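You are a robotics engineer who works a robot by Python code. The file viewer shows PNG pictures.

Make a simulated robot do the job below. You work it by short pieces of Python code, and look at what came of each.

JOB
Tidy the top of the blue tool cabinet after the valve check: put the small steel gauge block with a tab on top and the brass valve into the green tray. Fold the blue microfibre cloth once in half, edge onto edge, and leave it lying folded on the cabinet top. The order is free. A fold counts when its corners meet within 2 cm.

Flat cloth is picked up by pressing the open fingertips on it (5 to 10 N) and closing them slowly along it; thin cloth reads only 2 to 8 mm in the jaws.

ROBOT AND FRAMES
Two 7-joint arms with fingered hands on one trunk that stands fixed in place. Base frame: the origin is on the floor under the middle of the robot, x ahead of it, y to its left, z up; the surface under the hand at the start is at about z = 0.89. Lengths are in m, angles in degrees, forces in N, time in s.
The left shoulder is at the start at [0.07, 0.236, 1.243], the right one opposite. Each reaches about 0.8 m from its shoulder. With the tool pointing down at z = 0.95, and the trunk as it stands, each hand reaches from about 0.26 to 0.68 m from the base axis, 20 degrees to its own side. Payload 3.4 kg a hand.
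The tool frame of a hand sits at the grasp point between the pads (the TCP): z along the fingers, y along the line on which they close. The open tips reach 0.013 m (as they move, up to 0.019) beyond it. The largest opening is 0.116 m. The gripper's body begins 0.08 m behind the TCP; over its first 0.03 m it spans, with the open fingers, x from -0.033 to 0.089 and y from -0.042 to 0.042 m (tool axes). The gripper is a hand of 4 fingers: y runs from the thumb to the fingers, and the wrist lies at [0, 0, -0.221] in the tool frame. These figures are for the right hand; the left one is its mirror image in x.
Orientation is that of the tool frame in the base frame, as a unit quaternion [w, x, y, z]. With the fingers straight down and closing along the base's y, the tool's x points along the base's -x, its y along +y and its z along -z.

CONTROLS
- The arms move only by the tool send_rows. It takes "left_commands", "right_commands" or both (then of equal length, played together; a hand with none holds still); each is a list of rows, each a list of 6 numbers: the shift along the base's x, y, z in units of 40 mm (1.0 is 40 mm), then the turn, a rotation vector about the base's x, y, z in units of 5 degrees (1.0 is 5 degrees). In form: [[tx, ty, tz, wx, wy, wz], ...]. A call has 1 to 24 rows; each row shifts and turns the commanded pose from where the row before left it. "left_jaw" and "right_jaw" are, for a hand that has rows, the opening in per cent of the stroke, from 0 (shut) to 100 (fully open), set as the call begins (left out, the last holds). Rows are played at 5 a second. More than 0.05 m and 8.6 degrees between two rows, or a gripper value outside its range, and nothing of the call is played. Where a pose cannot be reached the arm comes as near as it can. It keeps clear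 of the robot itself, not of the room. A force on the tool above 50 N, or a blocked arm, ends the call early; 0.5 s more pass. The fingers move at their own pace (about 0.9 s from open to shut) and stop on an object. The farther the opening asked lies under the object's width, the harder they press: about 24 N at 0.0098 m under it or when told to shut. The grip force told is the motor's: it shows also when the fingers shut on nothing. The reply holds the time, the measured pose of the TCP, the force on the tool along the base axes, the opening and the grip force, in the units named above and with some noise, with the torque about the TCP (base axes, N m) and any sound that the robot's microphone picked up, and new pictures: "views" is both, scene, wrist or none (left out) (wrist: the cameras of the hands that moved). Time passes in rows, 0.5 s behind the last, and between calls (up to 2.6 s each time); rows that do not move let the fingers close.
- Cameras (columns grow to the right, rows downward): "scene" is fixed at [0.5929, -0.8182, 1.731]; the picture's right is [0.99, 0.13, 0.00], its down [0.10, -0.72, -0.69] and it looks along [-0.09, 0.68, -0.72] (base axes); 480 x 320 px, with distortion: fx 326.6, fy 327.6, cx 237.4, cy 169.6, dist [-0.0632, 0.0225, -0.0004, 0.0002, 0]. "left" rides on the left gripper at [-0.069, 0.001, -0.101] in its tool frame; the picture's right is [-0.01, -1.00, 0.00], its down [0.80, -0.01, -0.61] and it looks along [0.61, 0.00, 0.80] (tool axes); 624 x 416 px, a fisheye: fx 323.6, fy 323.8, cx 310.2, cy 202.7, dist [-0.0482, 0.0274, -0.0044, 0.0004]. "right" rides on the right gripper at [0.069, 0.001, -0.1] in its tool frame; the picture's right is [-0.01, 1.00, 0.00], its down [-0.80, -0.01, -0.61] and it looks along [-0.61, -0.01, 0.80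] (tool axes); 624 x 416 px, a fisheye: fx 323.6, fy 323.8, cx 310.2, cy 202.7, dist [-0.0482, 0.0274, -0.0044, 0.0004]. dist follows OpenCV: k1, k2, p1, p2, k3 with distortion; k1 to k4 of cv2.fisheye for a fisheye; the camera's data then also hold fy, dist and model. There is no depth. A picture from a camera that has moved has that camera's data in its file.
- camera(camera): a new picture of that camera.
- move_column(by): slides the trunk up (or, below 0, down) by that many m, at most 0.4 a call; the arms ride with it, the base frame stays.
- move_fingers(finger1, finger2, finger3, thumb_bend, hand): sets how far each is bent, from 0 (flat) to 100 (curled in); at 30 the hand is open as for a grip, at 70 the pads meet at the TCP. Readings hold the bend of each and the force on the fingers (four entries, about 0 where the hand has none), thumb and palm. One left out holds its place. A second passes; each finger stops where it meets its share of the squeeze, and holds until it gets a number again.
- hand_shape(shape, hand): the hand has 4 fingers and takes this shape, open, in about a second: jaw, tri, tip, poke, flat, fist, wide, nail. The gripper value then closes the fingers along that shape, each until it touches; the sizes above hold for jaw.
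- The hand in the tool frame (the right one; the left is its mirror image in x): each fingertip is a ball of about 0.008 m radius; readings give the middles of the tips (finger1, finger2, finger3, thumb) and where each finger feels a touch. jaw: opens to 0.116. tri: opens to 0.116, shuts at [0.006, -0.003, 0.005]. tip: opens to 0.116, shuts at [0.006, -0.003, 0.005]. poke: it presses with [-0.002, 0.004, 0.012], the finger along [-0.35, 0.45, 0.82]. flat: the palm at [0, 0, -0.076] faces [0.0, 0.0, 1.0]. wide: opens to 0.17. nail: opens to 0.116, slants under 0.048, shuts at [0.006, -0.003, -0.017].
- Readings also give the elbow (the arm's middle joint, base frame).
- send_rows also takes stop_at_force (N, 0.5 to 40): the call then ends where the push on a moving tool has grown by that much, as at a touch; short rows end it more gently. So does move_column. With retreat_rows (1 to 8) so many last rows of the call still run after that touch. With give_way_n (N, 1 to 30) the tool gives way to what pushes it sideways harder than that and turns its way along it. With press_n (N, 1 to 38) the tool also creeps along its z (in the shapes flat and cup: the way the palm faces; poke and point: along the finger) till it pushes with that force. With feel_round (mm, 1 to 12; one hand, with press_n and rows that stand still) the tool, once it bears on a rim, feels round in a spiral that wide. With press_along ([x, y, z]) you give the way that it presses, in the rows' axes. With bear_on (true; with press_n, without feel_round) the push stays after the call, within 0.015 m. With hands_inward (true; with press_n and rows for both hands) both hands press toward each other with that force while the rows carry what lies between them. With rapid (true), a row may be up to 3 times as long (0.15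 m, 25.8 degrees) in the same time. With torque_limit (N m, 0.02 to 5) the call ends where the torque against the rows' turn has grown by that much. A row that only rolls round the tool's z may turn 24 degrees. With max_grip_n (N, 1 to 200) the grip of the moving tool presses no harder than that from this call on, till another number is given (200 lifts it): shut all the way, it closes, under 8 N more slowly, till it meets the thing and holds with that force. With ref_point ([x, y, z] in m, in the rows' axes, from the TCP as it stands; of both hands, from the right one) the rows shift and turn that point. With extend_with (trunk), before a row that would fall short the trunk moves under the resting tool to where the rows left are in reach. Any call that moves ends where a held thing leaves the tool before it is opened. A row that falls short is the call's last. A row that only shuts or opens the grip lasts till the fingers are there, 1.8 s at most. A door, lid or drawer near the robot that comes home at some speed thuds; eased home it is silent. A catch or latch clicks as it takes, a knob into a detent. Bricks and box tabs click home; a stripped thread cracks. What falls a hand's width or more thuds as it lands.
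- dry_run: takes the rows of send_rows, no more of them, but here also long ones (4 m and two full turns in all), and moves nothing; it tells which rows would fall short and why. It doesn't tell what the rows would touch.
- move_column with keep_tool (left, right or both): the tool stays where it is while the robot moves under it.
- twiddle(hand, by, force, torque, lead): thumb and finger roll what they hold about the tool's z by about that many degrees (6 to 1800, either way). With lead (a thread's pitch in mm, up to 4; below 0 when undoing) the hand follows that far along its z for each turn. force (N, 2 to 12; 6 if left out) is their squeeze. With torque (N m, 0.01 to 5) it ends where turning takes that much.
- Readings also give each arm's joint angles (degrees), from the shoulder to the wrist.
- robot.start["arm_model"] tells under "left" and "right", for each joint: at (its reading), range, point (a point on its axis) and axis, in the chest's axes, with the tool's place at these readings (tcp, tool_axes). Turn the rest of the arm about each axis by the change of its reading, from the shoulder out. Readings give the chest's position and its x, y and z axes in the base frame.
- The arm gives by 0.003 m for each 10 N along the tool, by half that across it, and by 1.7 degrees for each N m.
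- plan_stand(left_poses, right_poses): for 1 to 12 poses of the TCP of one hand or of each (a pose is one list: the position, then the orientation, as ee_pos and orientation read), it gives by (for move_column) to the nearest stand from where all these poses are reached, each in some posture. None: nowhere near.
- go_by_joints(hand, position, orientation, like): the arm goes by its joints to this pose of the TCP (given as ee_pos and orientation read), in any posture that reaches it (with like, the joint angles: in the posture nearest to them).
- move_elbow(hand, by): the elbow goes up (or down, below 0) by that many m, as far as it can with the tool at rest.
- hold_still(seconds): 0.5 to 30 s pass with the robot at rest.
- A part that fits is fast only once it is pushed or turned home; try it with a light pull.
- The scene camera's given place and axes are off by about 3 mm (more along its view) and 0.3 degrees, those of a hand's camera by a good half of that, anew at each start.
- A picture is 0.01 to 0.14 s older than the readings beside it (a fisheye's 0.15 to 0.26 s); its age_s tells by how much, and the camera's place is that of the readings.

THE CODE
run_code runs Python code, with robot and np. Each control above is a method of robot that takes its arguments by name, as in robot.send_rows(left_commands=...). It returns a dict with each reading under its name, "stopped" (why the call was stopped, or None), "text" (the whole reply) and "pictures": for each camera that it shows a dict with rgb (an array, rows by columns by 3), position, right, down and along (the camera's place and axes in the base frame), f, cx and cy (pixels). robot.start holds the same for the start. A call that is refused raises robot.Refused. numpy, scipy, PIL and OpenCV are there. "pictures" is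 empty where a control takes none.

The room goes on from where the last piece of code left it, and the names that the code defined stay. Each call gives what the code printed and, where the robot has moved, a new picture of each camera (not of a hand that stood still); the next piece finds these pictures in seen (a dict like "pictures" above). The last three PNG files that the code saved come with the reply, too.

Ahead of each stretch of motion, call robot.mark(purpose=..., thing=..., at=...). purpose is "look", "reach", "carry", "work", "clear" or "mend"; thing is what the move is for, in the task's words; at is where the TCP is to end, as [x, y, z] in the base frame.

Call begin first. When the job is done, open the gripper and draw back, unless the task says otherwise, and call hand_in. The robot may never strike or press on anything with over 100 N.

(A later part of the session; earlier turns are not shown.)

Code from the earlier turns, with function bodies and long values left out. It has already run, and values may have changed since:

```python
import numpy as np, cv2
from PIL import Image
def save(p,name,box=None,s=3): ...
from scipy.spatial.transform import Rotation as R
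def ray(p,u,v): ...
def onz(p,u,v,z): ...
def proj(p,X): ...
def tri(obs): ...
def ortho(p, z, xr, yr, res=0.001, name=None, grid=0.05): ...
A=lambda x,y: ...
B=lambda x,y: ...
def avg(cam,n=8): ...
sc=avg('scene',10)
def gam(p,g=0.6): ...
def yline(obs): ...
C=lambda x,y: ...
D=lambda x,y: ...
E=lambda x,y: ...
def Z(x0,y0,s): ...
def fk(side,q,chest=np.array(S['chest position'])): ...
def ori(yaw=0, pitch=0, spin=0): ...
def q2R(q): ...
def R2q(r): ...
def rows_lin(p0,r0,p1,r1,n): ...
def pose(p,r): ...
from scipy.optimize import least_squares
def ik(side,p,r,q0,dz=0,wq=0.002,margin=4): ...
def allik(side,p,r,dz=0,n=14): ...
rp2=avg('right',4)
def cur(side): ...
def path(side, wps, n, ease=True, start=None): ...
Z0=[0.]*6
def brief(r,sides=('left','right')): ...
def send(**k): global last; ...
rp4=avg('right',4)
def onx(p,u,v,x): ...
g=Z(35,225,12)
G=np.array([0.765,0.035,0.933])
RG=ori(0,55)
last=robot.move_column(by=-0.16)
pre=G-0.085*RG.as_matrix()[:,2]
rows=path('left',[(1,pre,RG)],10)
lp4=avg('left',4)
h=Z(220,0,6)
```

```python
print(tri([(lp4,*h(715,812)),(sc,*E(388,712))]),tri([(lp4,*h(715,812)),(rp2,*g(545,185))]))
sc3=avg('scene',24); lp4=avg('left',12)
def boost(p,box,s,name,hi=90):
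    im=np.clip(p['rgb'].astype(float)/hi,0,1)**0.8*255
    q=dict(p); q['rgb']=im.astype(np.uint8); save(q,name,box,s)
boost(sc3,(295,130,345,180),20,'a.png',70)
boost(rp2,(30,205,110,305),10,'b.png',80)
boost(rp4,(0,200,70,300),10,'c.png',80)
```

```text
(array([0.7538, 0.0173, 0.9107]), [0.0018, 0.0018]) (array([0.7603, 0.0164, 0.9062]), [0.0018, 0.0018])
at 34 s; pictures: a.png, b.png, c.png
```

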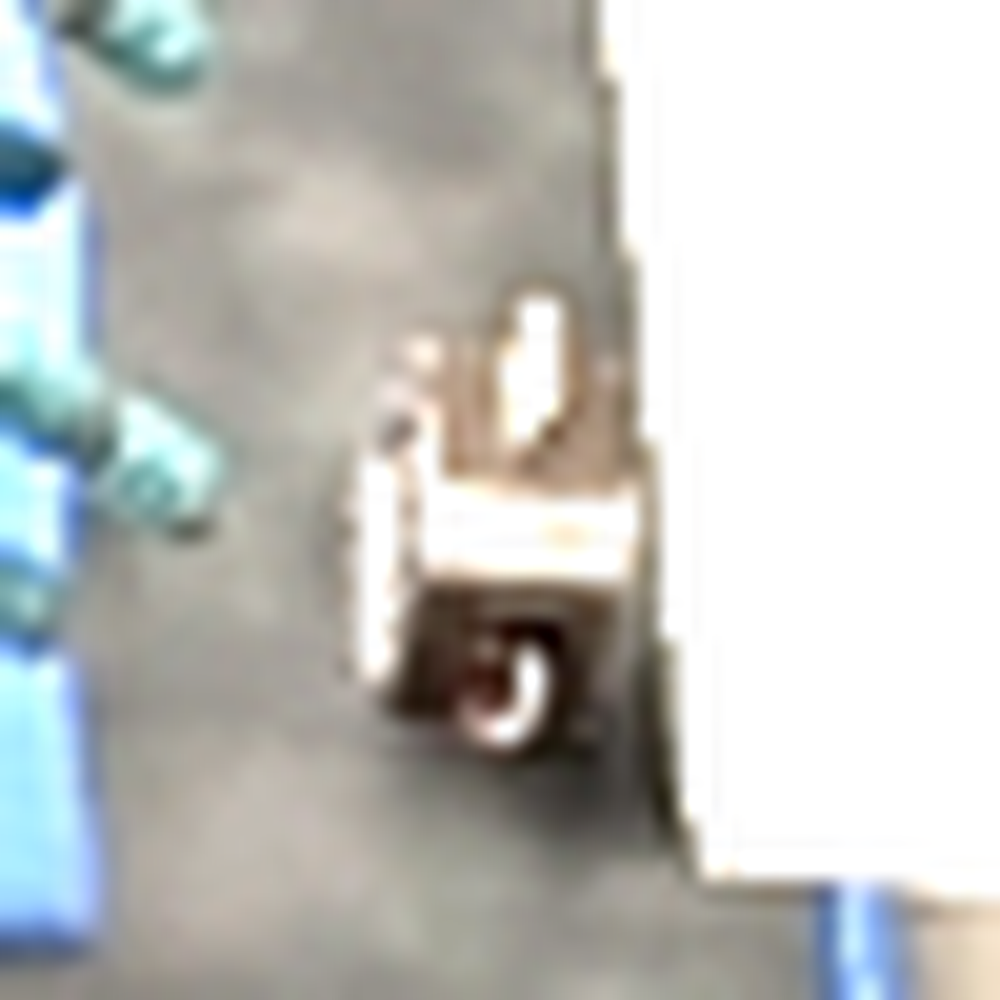

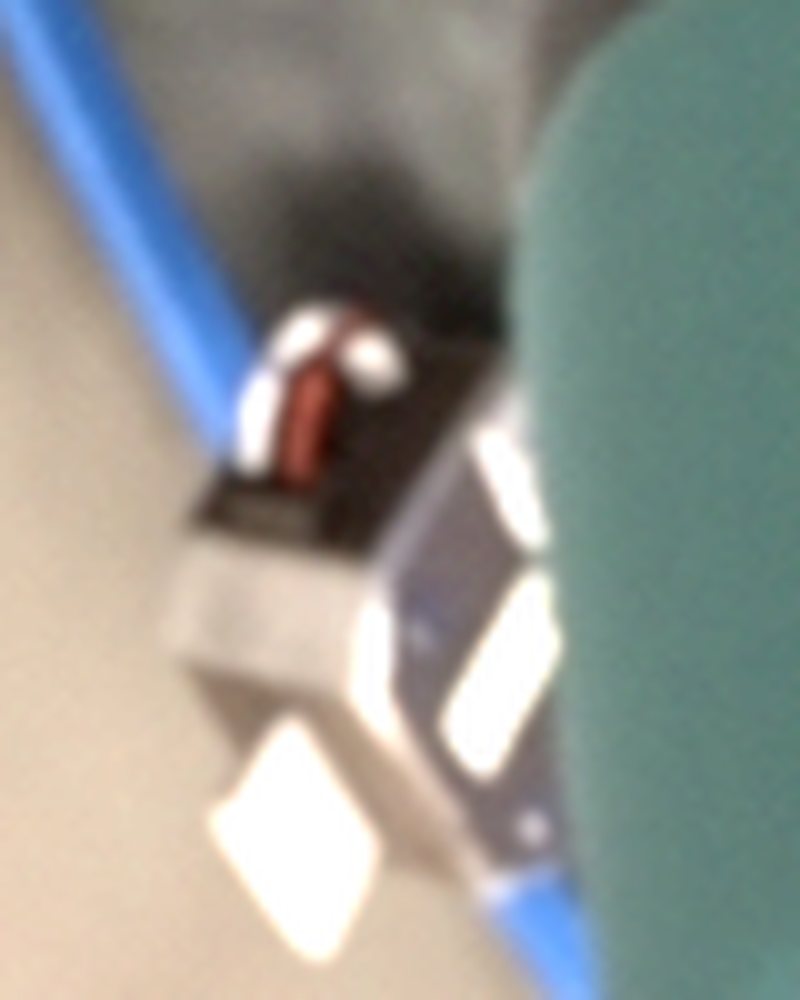

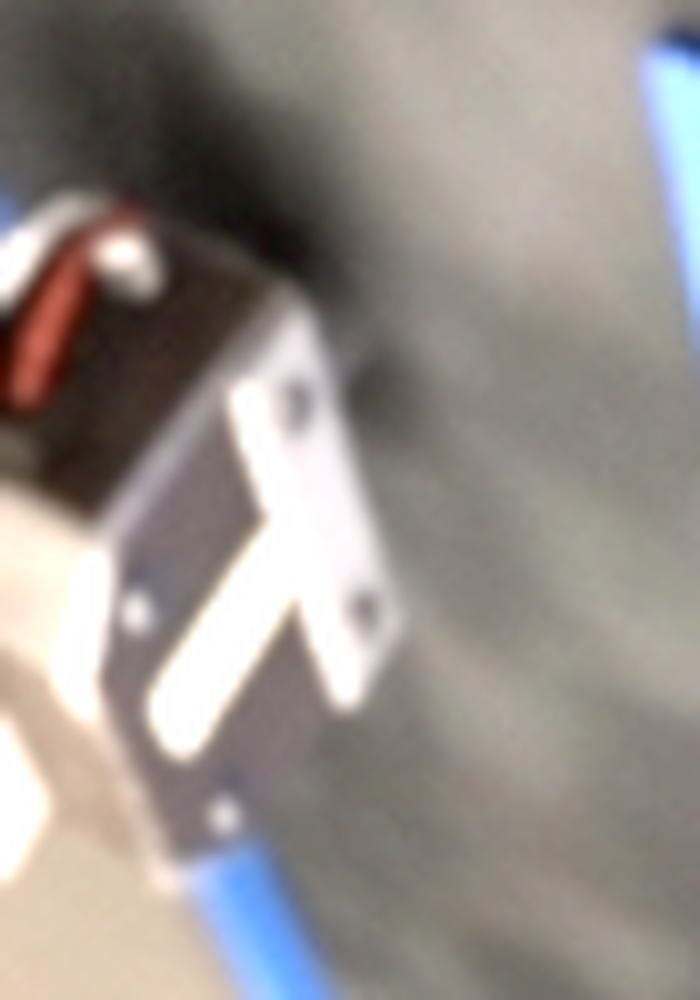

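```python
trayC=np.array([[0.4495,-0.2425],[0.684,-0.269],[0.666,-0.436],[0.4315,-0.408]])
def wall_clear(P,rad):
    # distance of a ball to the tray walls (top at 0.931)
    best=9
    for i in range(4):
        a_,b_=trayC[i],trayC[(i+1)%4]; t=np.clip((P[:2]-a_)@(b_-a_)/((b_-a_)@(b_-a_)),0,1)
        dh=max(np.linalg.norm(P[:2]-a_-t*(b_-a_))-0.003,0); best=min(best,np.hypot(dh,max(P[2]-0.931,0))-rad)
    return best
def hand_balls(p,r,gap):
    out=[]; yt=gap/2+0.008
    ch=[(yt,0.005,0.008),(yt*0.75+0.016,-0.009,0.009),(0.045+0.24*yt,-0.033,0.012),(0.031,-0.073,0.013)]
    for sx in(-0.019,0.019):
        for sy in(-1,1):
            for i in range(3):
                for t in np.linspace(0,1,4):
                    c_=np.array(ch[i])*(1-t)+np.array(ch[i+1])*t
                    out.append((p+r.apply([sx,sy*c_[0],c_[1]]),c_[2]))
    for x in(-0.033,0.033,0.06):
        for y in(-0.042,0.042): out.append((p+r.apply([x,y,-0.1]),0.005))
    return out
for pitch in (50,53,55):
  for yaw in (-65,-75):
    for xy in ((0.515,-0.315),(0.515,-0.33)):
        p=np.array([*xy,0.935]); rr=ori(yaw,pitch)
        cl=min(wall_clear(P,rad) for P,rad in hand_balls(p,rr,0.072))
        s=ik('left',p,rr,[88,-18,-92,55,-105,36,-75],-0.16,margin=2)
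        print(pitch,yaw,xy,round(cl,4),s[:3])
```

```text
50 -65 (0.515, -0.315) -0.002 (array([ 88.7, -19.3, -89.1,  52.5, -99.8,  40.8, -79.5]), 0.0, 0.0)
50 -65 (0.515, -0.33) -0.0004 (array([ 88.8, -21. , -90. ,  50.8, -99.5,  39. , -79.2]), 0.0058, 1.1)
50 -75 (0.515, -0.315) -0.0006 (array([  84.4,  -20.9,  -81.1,   44.9,  -90.6,   44.9, -104.2]), 0.0, 0.0)
50 -75 (0.515, -0.33) 0.0003 (array([  88.7,  -21. ,  -89.9,   45.7,  -81.7,   38.7, -102.6]), 0.0078, 1.6)
53 -65 (0.515, -0.315) -0.0033 (array([  88.1,  -17.2,  -90.3,   56.1, -102.7,   37. ,  -76.1]), 0.0, 0.0)
53 -65 (0.515, -0.33) -0.0022 (array([  87.8,  -21. ,  -90. ,   50.8, -101.2,   36.7,  -78.6]), 0.001, 0.2)
53 -75 (0.515, -0.315) -0.0022 (array([  83.1,  -18.4,  -81.8,   48.8,  -91.3,   41.3, -103.1]), 0.0, 0.0)
53 -75 (0.515, -0.33) -0.0014 (array([  87.7,  -21. ,  -89.8,   45.2,  -80.7,   36.5, -104.5]), 0.0034, 0.7)
55 -65 (0.515, -0.315) -0.0046 (array([  87.7,  -15.9,  -91. ,   58.2, -105. ,   34.6,  -73.8]), 0.0, 0.0)
55 -65 (0.515, -0.33) -0.0034 (array([  87.2,  -20. ,  -90.3,   52.4, -103.3,   34.6,  -76.7]), 0.0, 0.0)
55 -75 (0.515, -0.315) -0.0034 (array([  82.3,  -16.9,  -82.1,   51.1,  -91.8,   38.8, -102.5]), 0.0, 0.0)
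55 -75 (0.515, -0.33) -0.0025 (array([  86.5,  -21. ,  -88.9,   44.9,  -81.1,   35.3, -105.9]), 0.0005, 0.1)
at 34 s; pictures: none, as the robot has not moved
```

```python
res=[]
for pitch in (50,52):
  for yaw in (-60,-68,-75):
    for x in (0.525,0.535,0.545):
      for y in (-0.305,-0.315,-0.325):
        p=np.array([x,y,0.935]); rr=ori(yaw,pitch)
        cl=min(wall_clear(P,rad) for P,rad in hand_balls(p,rr,0.070))
        if cl>0.002:
            s=ik('left',p,rr,[88,-18,-92,55,-105,36,-75],-0.16,margin=1)
            if s[1]<0.001: print(pitch,yaw,x,y,round(cl,4),s[:3])
G=np.array([0.770,0.043,0.9305]); RG=ori(0,52)
for tgt,yaw in (([0.53,-0.315,0.935],-68),([0.53,-0.305,0.935],-75)):
    p0,r0=cur('left')
    rows=rows_lin(p0,r0,G,RG,2)+rows_lin(G,RG,G+[-0.01,0,0.055],RG,2)+rows_lin(G+[-0.01,0,0.055],RG,np.array(tgt)+[0,0,0.055],ori(yaw,52),12)+rows_lin([0,0,0.055],RG,[0,0,0],RG,2)
    print(robot.dry_run(left_commands=rows)['text'])
```

```text
52 -68 0.525 -0.325 0.0024 (array([ 88.3, -22. , -89.7,  45.3, -91. ,  37.4, -91.1]), 0.0008, 0.2)
every row is in reach
left fingertips at the last pose, as now bent (base frame): [[0.585, -0.308, 0.948], [0.576, -0.287, 0.918], [0.474, -0.328, 0.918], [0.483, -0.35, 0.948]]
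every row is in reach
left fingertips at the last pose, as now bent (base frame): [[0.585, -0.305, 0.948], [0.579, -0.283, 0.918], [0.473, -0.311, 0.918], [0.479, -0.334, 0.948]]
at 34 s; pictures: scene
```

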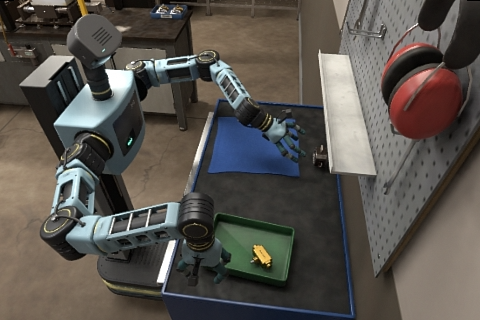

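```python
def tips_world(side,r=None):
    r=r or last
    return np.array(r[side+'_ee_pos'])+q2R(r[side+'_orientation']).apply(np.array(r[side+'_fingertips']))
uv=proj(lp4,tips_world('left')); print(uv*2)
im=np.ascontiguousarray(cv2.resize(gam(lp4,0.7)['rgb'],None,fx=2,fy=2,interpolation=cv2.INTER_CUBIC))
for (u,v),P in zip(uv,tips_world('left')):
    cv2.circle(im,(int(u*2+.5),int(v*2+.5)),int(2*323.6*0.008/np.linalg.norm(P-lp4['position'])),(255,255,0),1)
Image.fromarray(im).save('a.png')
def onX(p,u,v,x):
    o,d=ray(p,u,v); return (o+d*(x-o[0])/d[0]).round(4)
for x in (0.755,0.758):
    print([onX(lp4,*h(*q),x) for q in ((210,815),(715,812),(155,600),(745,600),(228,530),(660,525))])
```

```text
[[334.43133458 274.49993382]
 [372.76338295 429.3904264 ]
 [864.66907696 436.43031862]
 [902.41726494 280.00919796]]
[array([0.755 , 0.0728, 0.9112]), array([0.755 , 0.0178, 0.9121]), array([0.755 , 0.0718, 0.9522]), array([0.755 , 0.0183, 0.9519]), array([0.755 , 0.0637, 0.9624]), array([0.755 , 0.0266, 0.9628])]
[array([0.758 , 0.0738, 0.9059]), array([0.758 , 0.0173, 0.9068]), array([0.758 , 0.0729, 0.9481]), array([0.758 , 0.0178, 0.9477]), array([0.758 , 0.0645, 0.9586]), array([0.758 , 0.0263, 0.959 ])]
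at 34 s; pictures: a.png
```

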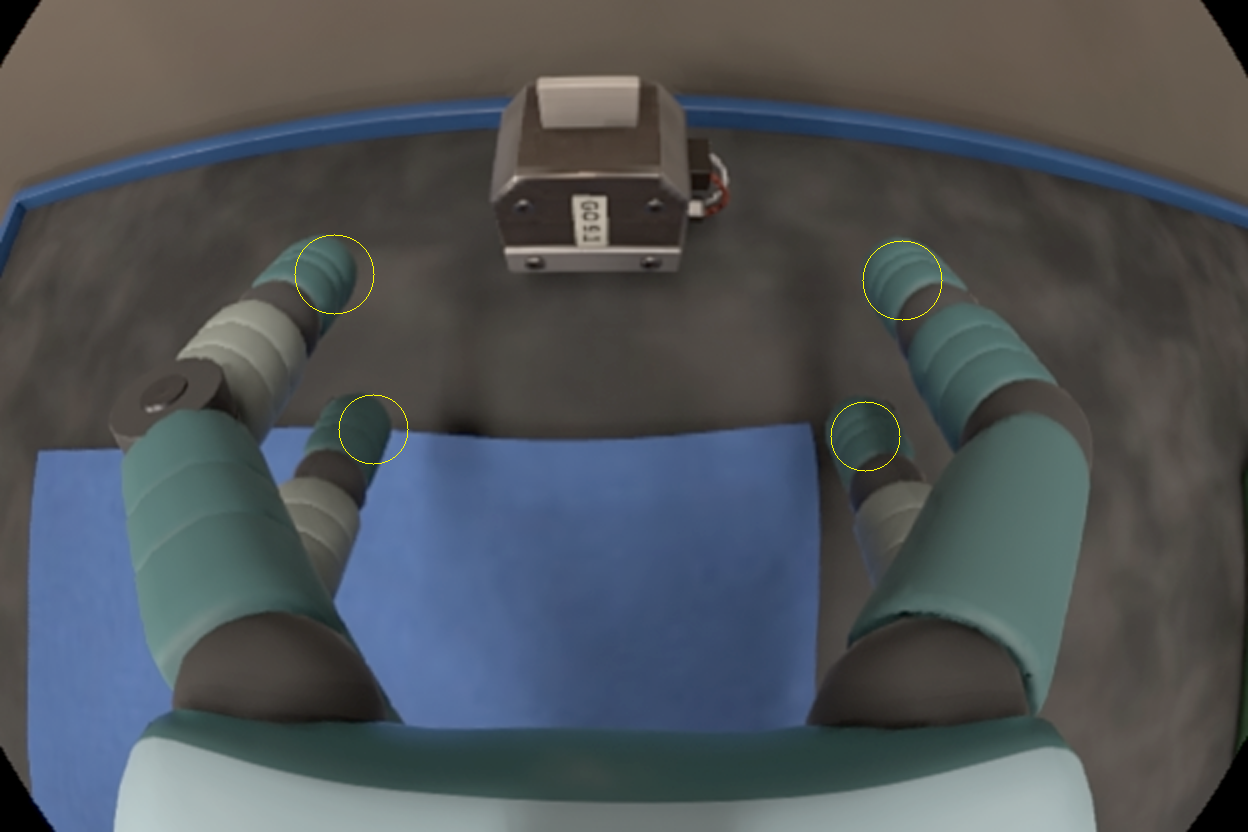

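```python
G=np.array([0.770,0.043,0.933]); RG=ori(0,52)
robot.mark(purpose='reach',thing='steel gauge block',at=list(map(float,G)))
rows=path('left',[(0.45,G-0.045*RG.as_matrix()[:,2],RG),(1,G,RG)],7)
send(left_commands=rows+[Z0])
lp5=avg('left',4); sc4=avg('scene',8)
save(gam(lp5,0.7),'a.png',None,2)
save(gam(sc4,0.6),'b.png',(285,120,345,180),16)
```

```text
t 36.4 stopped None
left pos [0.7683, 0.0443, 0.9331] q [0.442, 0.0, 0.897, 0.001] F [0.3, -0.9, 0.2] gap 0.0937 grip 0.0 ff [0.0, 0.0, 0.0, 0.0, 0.0, 0.0] 
   j [91.0, 3.5, -96.2, 45.5, -128.1, 51.0, -31.0] el [0.3435, 0.2224, 1.0858] 
   tips [[-0.0195, 0.0547, 0.0036], [0.0188, 0.0546, 0.0035], [0.0193, -0.0554, 0.0034], [-0.0191, -0.055, 0.0046]]
["left joints allow a turn about the tool's z of: [140.0, -220.0]", 'chest position: [0.0042, -0.0029, 1.0848]']
at 36 s; pictures: scene, left, a.png, b.png
```

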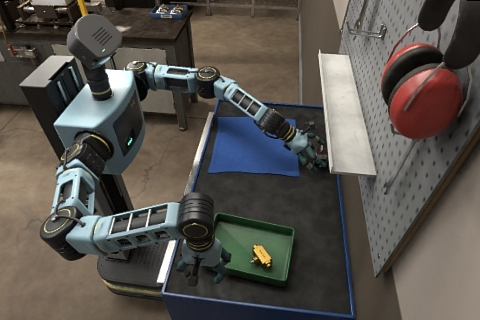

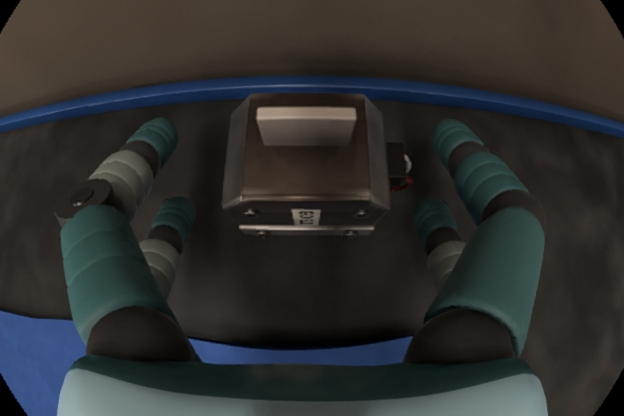

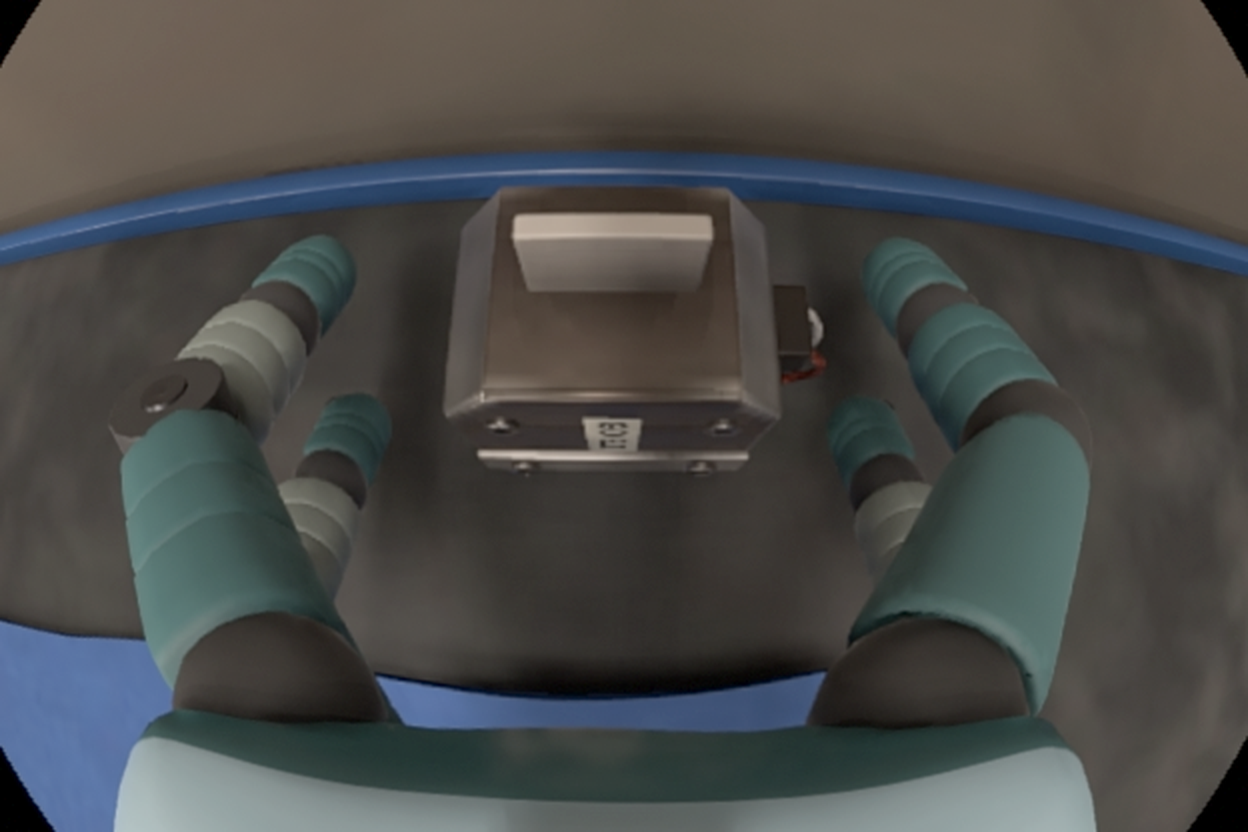

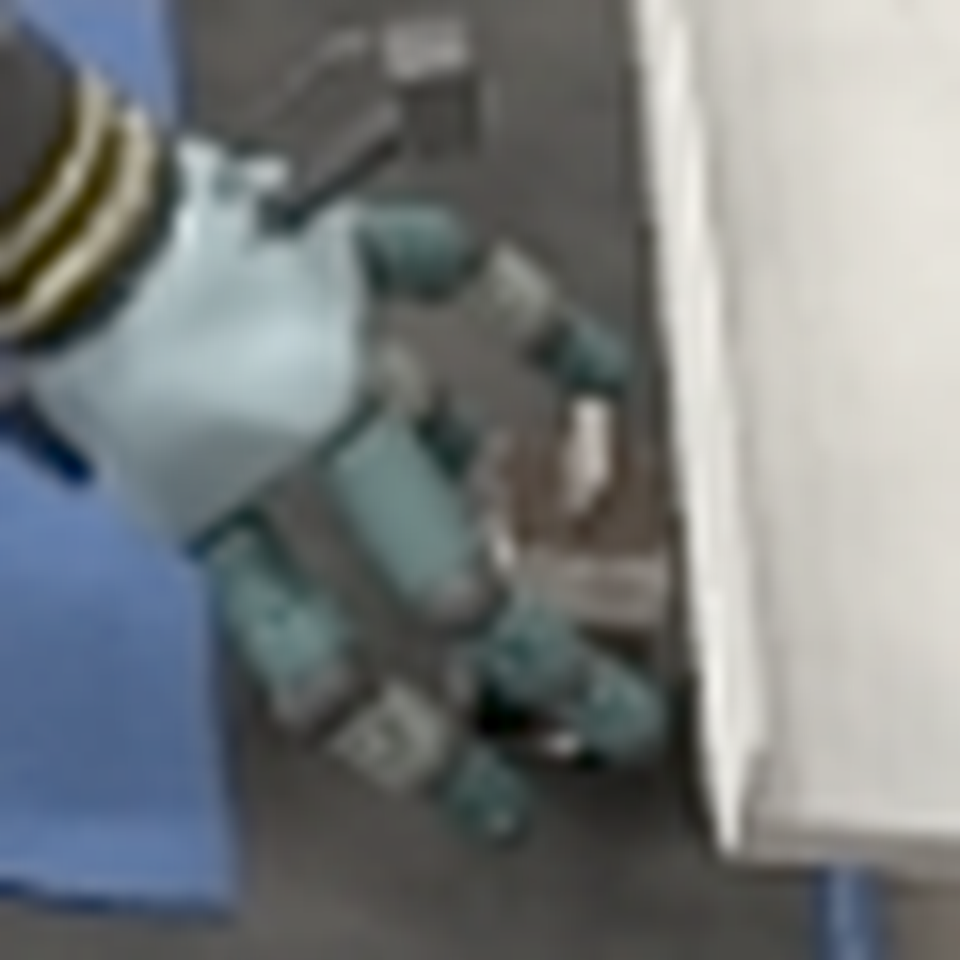

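```python
for nm,l_,m_ in (('tab top -y near',(596,262),(712,238)),('top near -y',(660,525),(741,393)),('top near +y',(228,530),(484,395)),('top far -y',(650,245),(728,188)),('low near -y',(745,600),(781,415)),('low near +y',(155,600),(445,417)),('low far -y',(738,325),(764,225)),('strip top -y',(722,748),(749,455)),('bottom -y',(715,812),(740,470)),('conn near',(808,515),(811,352)),('conn far',(805,418),(806,287))):
    print(nm,tri([(lp4,*h(*l_)),(lp5,*B(*m_))]))
print(tips_world('left').round(4))
```

```text
tab top -y near (array([0.7704, 0.0314, 0.9806]), [0.0011, 0.0011])
top near -y (array([0.756 , 0.0254, 0.9622]), [0.0012, 0.0012])
top near +y (array([0.7565, 0.0627, 0.9601]), [0.0014, 0.0014])
top far -y (array([0.7881, 0.0258, 0.9661]), [0.0011, 0.0011])
low near -y (array([0.7553, 0.0171, 0.9525]), [0.0013, 0.0013])
low near +y (array([0.7554, 0.0709, 0.9511]), [0.0012, 0.0012])
low far -y (array([0.7898, 0.0168, 0.953 ]), [0.0007, 0.0007])
strip top -y (array([0.7535, 0.0175, 0.9287]), [0.0011, 0.0011])
bottom -y (array([0.7525, 0.0172, 0.9172]), [0.0012, 0.0012])
conn near (array([0.7662, 0.0108, 0.9517]), [0.0012, 0.0012])
conn far (array([0.7778, 0.0106, 0.9527]), [0.001, 0.001])
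[[ 0.783   0.099   0.9465]
 [ 0.7596  0.0989  0.9162]
 [ 0.7593 -0.0111  0.9156]
 [ 0.7836 -0.0107  0.9453]]
at 36 s; pictures: none, as the robot has not moved
```

```python
send(left_commands=[[0.0,-0.025,0.05,0,0,0],Z0,Z0,Z0,Z0,Z0],left_jaw=0,max_grip_n=12,views='wrist')
save(gam(last['pictures']['left'],0.7),'a.png',None,2)
print(tips_world('left').round(4))
```

```text
t 38.2 stopped None
left pos [0.7685, 0.0417, 0.9363] q [0.442, 0.0, 0.897, 0.001] F [0.1, 0.0, 0.0] gap 0.0596 grip 8.7 ff [1.0, 1.2, 1.2, 0.0, 0.8, 0.1] 
   j [91.2, 3.4, -96.1, 45.4, -127.9, 51.1, -31.1] el [0.3456, 0.2217, 1.0896] 
   tips [[-0.0198, 0.0352, 0.0045], [0.0191, 0.0353, 0.005], [0.0193, -0.0347, 0.0048], [-0.019, -0.0406, 0.0057]]
["left joints allow a turn about the tool's z of: [140.0, -220.0]", 'chest position: [0.0041, -0.0027, 1.0848]']
[[0.7841 0.0769 0.9493]
 [0.7608 0.077  0.9182]
 [0.7606 0.007  0.918 ]
 [0.7846 0.0011 0.9478]]
at 38 s; pictures: scene, left, a.png
```

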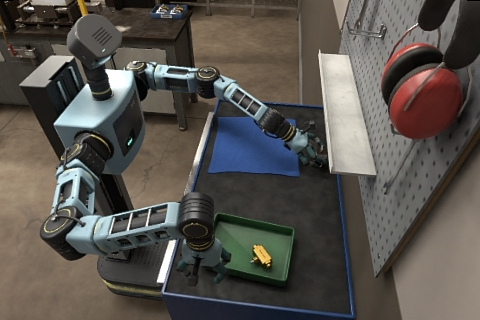

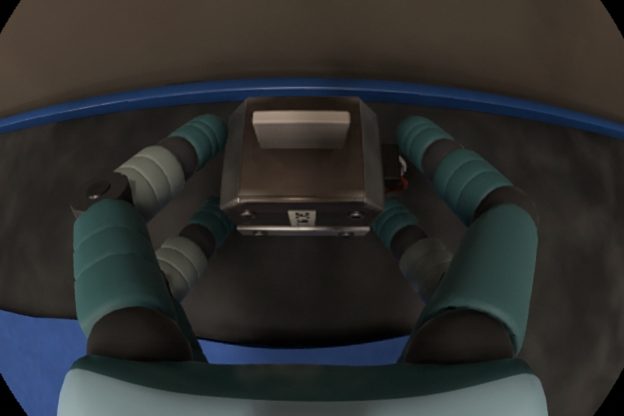

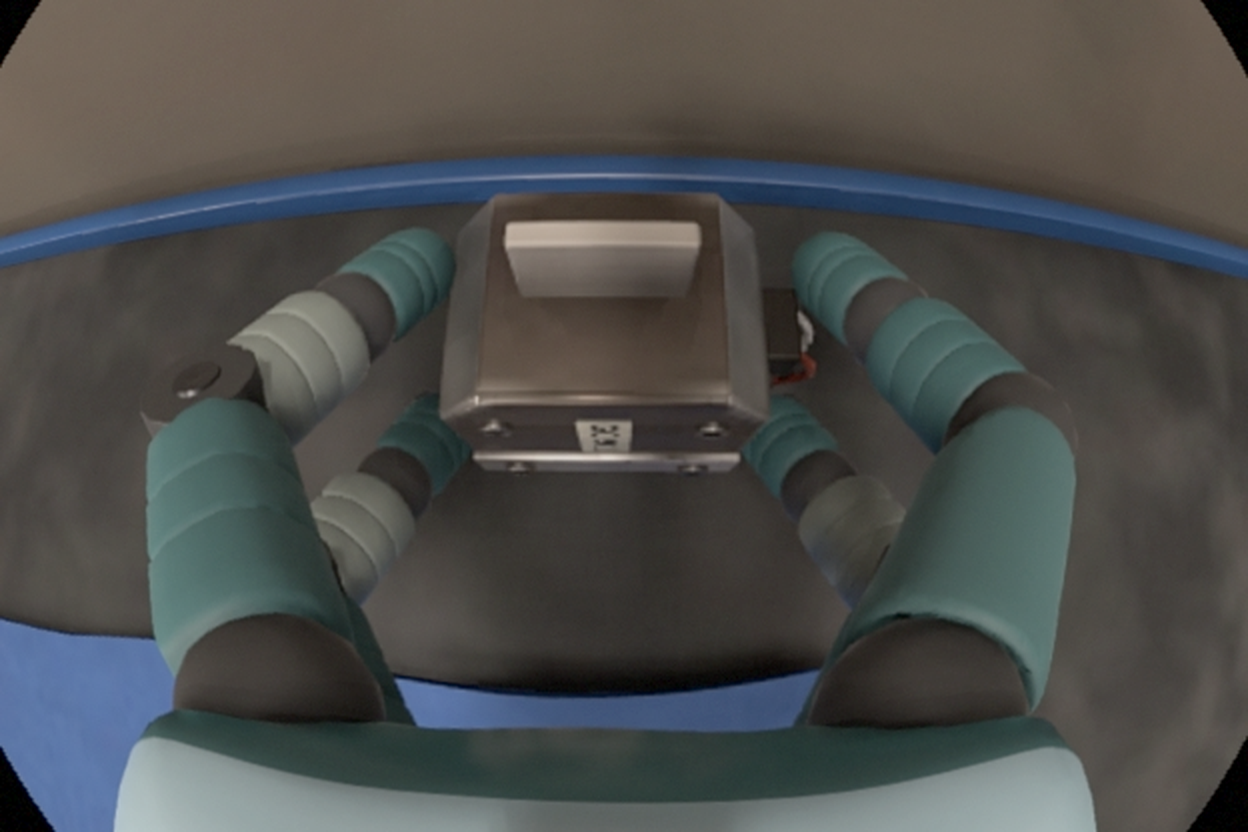

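```python
last=robot.hold_still(seconds=0.6); brief(last,['left'])
print([ (k,v) for k,v in last.items() if k.startswith('left') and ('touch' in k or 'bend' in k)])
```

```text
t 38.8 stopped None
left pos [0.7679, 0.0417, 0.9367] q [0.443, -0.001, 0.896, 0.001] F [0.7, 1.1, 2.5] gap 0.0526 grip 12.1 ff [7.5, 9.0, 17.2, 0.0, 5.8, 0.0] 
   j [91.2, 3.4, -96.0, 45.4, -127.9, 51.1, -31.2] el [0.3456, 0.2217, 1.0896] 
   tips [[-0.0189, 0.0318, 0.0048], [0.0196, 0.033, 0.0036], [0.0191, -0.0329, 0.0034], [-0.0195, -0.0348, 0.0036]]
['chest position: [0.004, -0.0028, 1.0849]']
[('left_bend', [53.0, 53.0, 53.0, 50.0]), ('left_touch', [[-0.0168, 0.0269, 0.0056], [0.0184, 0.0276, 0.0044], [0.0167, -0.03, 0.0073], [-0.0137, -0.0347, 0.0057]])]
at 39 s; pictures: scene, left
```

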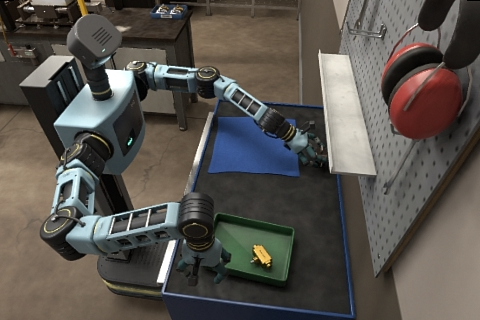

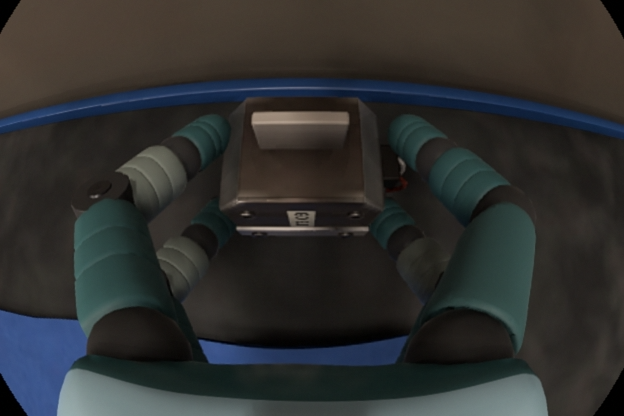

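```python
robot.mark(purpose='carry',thing='steel gauge block',at=[0.525,-0.322,0.94])
send(left_commands=[[0,0,0.05,0,0,0],[-0.01,0,0.1,0,0,0],[-0.02,0,0.15,0,0,0],Z0,Z0],views='both')
print(last['left_touch'])
save(gam(last['pictures']['left'],0.7),'a.png',None,2)
```

```text
t 40.4 stopped None
left pos [0.7685, 0.0401, 0.9455] q [0.442, 0.001, 0.897, 0.001] F [-0.5, 0.6, -5.1] gap 0.0451 grip 12.0 ff [4.4, 10.1, 13.0, 0.0, 1.5, 0.0] 
   j [92.3, 3.8, -95.6, 46.4, -127.2, 52.3, -31.6] el [0.3453, 0.2252, 1.0935] 
   tips [[-0.0186, 0.024, 0.0041], [0.0185, 0.0323, 0.0035], [0.0184, -0.0344, 0.0048], [-0.0191, -0.0292, 0.0041]]
["left joints allow a turn about the tool's z of: [140.0, -220.0]", 'chest position: [0.0051, -0.0018, 1.0856]']
[[-0.0148, 0.0201, 0.004], [0.0186, 0.0266, 0.0041], [0.0178, -0.0287, 0.0035], [-0.0141, -0.0229, 0.0056]]
at 40 s; pictures: scene, left, a.png
```

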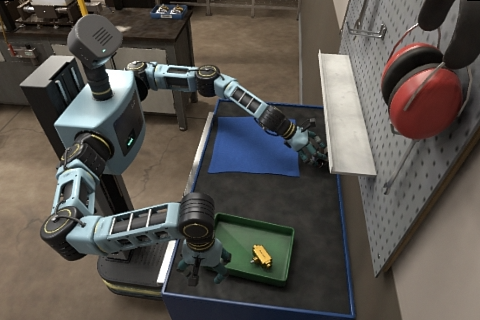

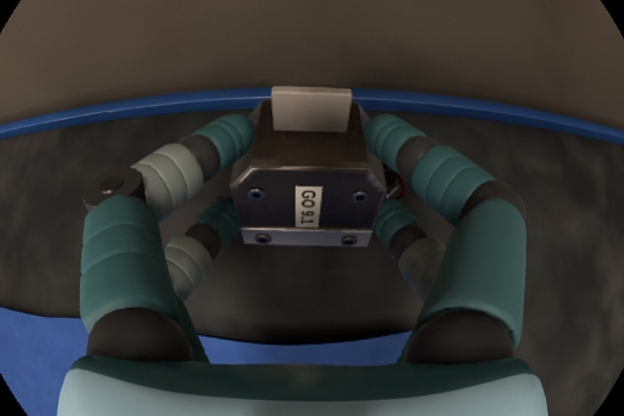

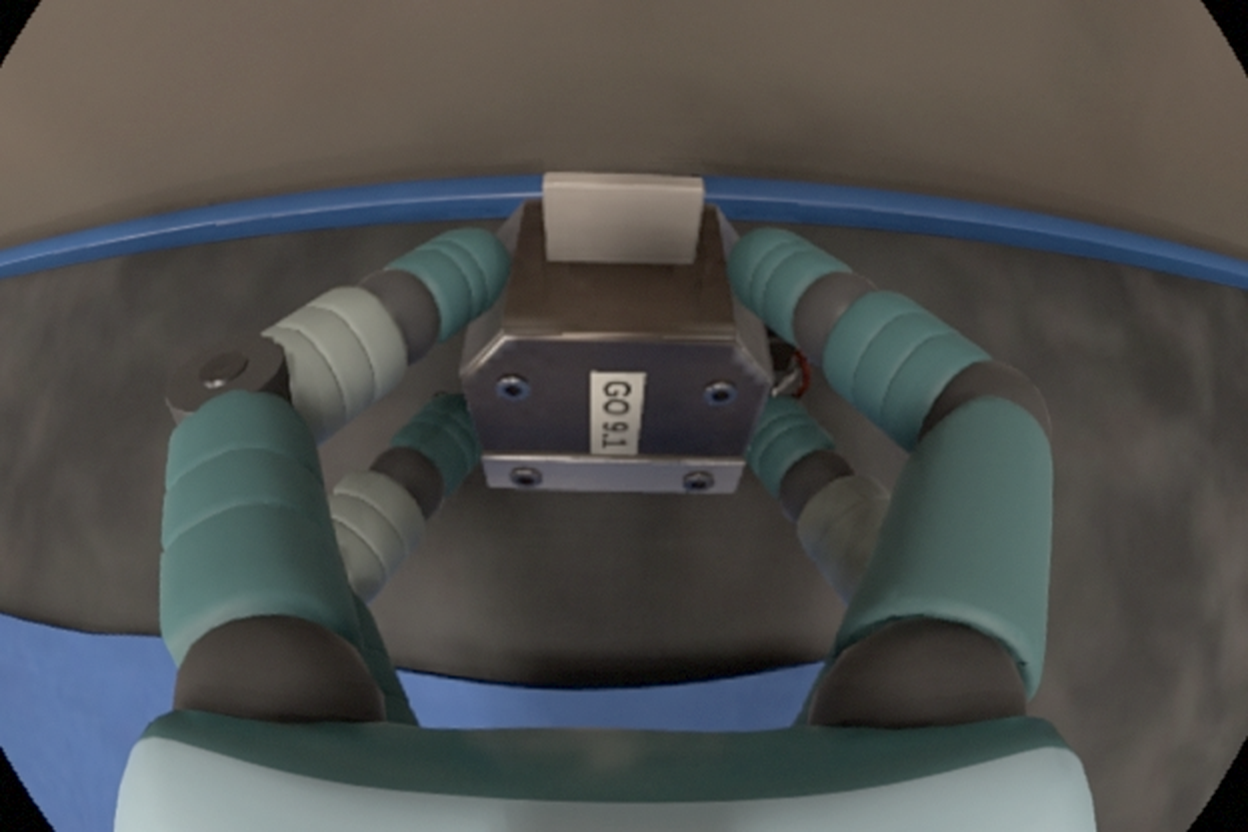

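```python
lp6=avg('left',4); sc5=avg('scene',12); rp6=avg('right',6)
save(gam(sc5,0.55),'a.png',(295,130,345,180),18)
save(gam(rp6,0.6),'b.png',None,2)
M=np.array([[0.7555,0.0254,0.9617],[0.7555,0.0627,0.9617],[0.7555,0.0171,0.952],[0.7555,0.0709,0.952],[0.7705,0.0314,0.9806],[0.7705,0.0567,0.9806],[0.7535,0.0175,0.9287],[0.7535,0.0705,0.9287],[0.7535,0.0175,0.916],[0.7535,0.0705,0.916]])
def fitpose(p,uv):
    c0=np.array([0.772,0.044,0.935])
    f=lambda x:(proj(p,R.from_rotvec(x[3:]).apply(M-c0)+c0+x[:3])-uv).ravel()
    s=least_squares(f,np.zeros(6)); return s.x[:3].round(4),np.degrees(s.x[3:]).round(1),np.abs(s.fun).max().round(1)
print(fitpose(lp5,np.array([B(*q) for q in ((741,393),(484,395),(781,415),(445,417),(712,238),(514,237),(749,455),(478,455),(740,470),(490,468))])))
print(fitpose(lp6,np.array([B(*q) for q in ((734,337),(502,334),(773,383),(460,376),(703,187),(543,184),(746,461),(482,457),(738,493),(489,488))])))
```

```text
(array([ 0.0002, -0.0014, -0.0014]), array([0.1, 1.4, 0.6]), np.float64(1.6))
(array([ 0.0014, -0.0027,  0.0013]), array([ 1.2, 22.3, -0.1]), np.float64(1.6))
at 40 s; pictures: a.png, b.png
```

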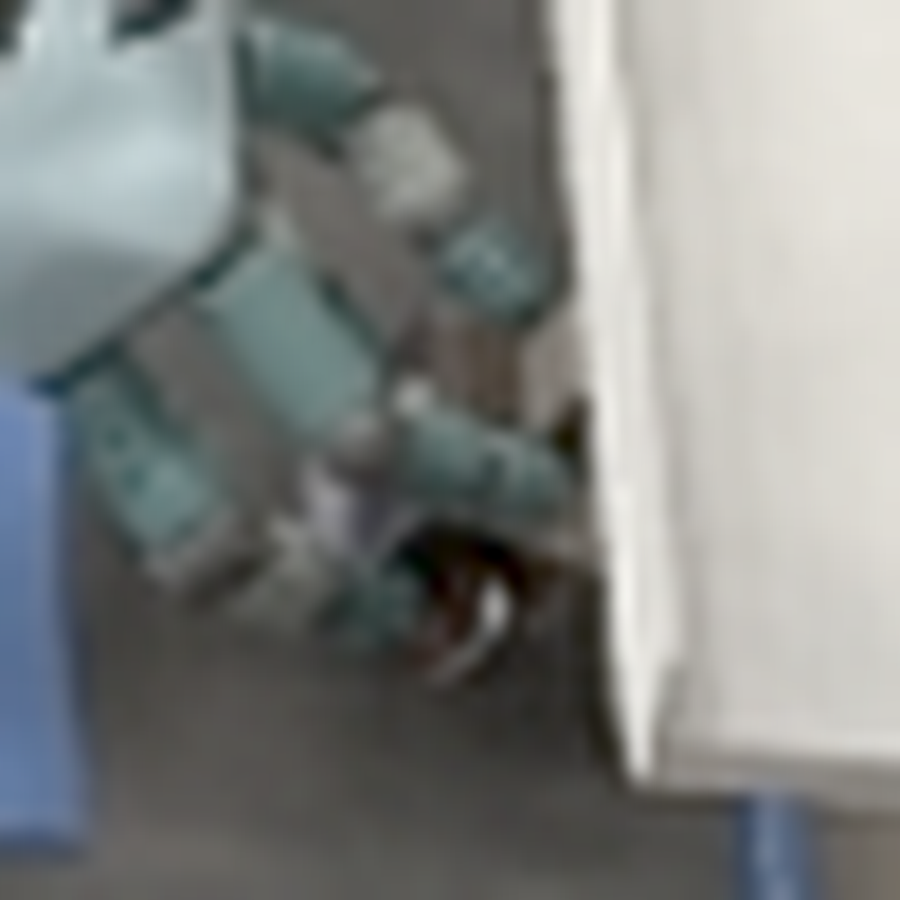

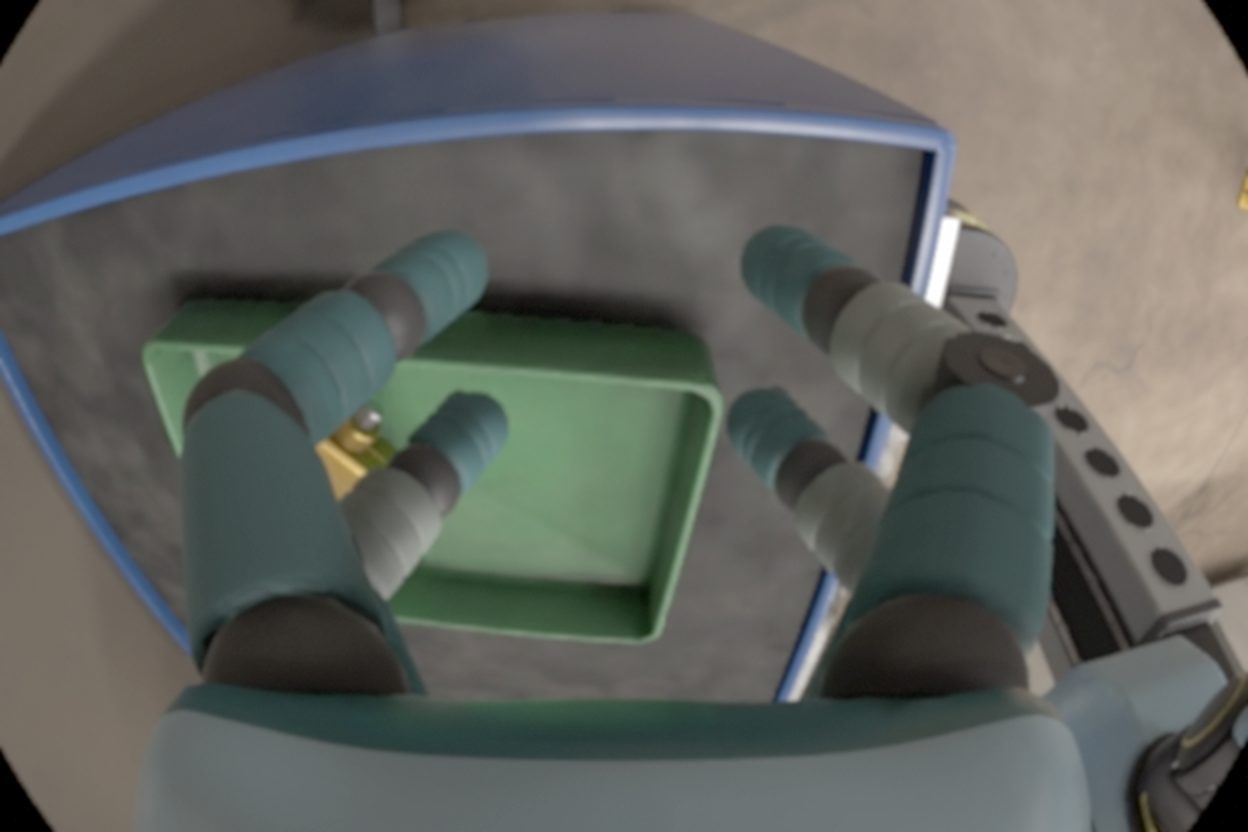

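```python
# plan check first: left turns the block, right then takes it across its flat faces
print(ik('left',np.array([0.739,-0.012,0.94]),ori(-52,73),[90,10,-95,40,-100,40,-60],-0.16))
for tgt,rr in (([0.742,-0.022,0.933],ori(38,48,180)),([0.70,-0.055,0.985],ori(38,48,180)),([0.525,-0.305,0.937],ori(0,48,180)),([0.525,-0.305,0.937],ori(-7,48,180)),([0.525,-0.305,0.99],ori(-7,48,180))):
    print(ik('right',np.array(tgt),rr,[95,20,-95,60,-70,50,-70],-0.16))
p0,r0=cur('left'); F=np.array([0.774,p0[1],0.89])
wps=[]
for t in (0.25,0.5,0.75,1):
    Q=R.from_euler('y',-20.5*t,degrees=True); wps.append((t,F+Q.apply(p0-F)+[0,0,-0.0005*t],Q*r0))
print(wps[-1][1])
rows=path('left',wps,8)
print(robot.dry_run(left_commands=rows)['text'])
robot.mark(purpose='mend',thing='steel gauge block',at=list(map(float,wps[-1][1])))
send(left_commands=rows+[Z0,Z0],views='both'); print(last['left_touch'])
lp7=avg('left',3); sc6=avg('scene',8)
save(gam(lp7,0.7),'a.png',None,2); save(gam(sc6,0.55),'b.png',(285,125,345,185),15)
```

```text
(array([  68.4,   14.2,  -58.8,   50.1,  -76.1,   31.6, -138.9]), 0.0, 0.0, array([0.33 , 0.279, 0.996]))
(array([ 93.1,  13. , -97.3,  47.6, -78.8,  39.3, -96. ]), 0.0, 0.0, array([ 0.346, -0.27 ,  1.093]))
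(array([101. ,  27.4, -98.4,  69.7, -83.7,  42.5, -84.6]), 0.0, 0.0, array([ 0.325, -0.337,  1.126]))
(array([  95.2,   83.8,  -94.7,  130.3, -128. ,   59.2,  -32.5]), 0.0, 0.0, array([ 0.131, -0.505,  1.085]))
(array([  95.3,   80.3,  -94.8,  130.9, -132.3,   66.3,  -22.8]), 0.0, 0.0, array([ 0.147, -0.501,  1.086]))
(array([ 102.1,   79.4,  -91. ,  129.7, -122.8,   71.7,  -27.9]), 0.0, 0.0, array([ 0.15 , -0.5  ,  1.098]))
[0.74941179 0.0401     0.93955917]
every row is in reach
left fingertips at the last pose, as now bent (base frame): [[0.758, 0.066, 0.959], [0.747, 0.074, 0.922], [0.747, 0.008, 0.922], [0.758, 0.013, 0.959]]
t 42.9 stopped None
left pos [0.7479, 0.0418, 0.9421] q [0.594, 0.001, 0.804, 0.0] F [-0.9, 1.8, 0.6] gap 0.0448 grip 13.0 ff [5.4, 10.5, 11.8, 0.0, 2.1, 0.1] 
   j [91.6, 12.9, -106.7, 69.6, -162.3, 53.2, 6.0] el [0.3429, 0.2681, 1.0846] 
   tips [[-0.0186, 0.024, 0.0041], [0.0185, 0.0323, 0.0035], [0.0191, -0.0352, 0.0048], [-0.0191, -0.0292, 0.0041]]
["left joints allow a turn about the tool's z of: [200.0, -170.0]", 'chest position: [0.0028, -0.0012, 1.0817]']
[[-0.015, 0.0203, 0.004], [0.0199, 0.0269, 0.0055], [0.0187, -0.029, 0.0053], [-0.0148, -0.0231, 0.0048]]
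at 43 s; pictures: scene, left, a.png, b.png
```

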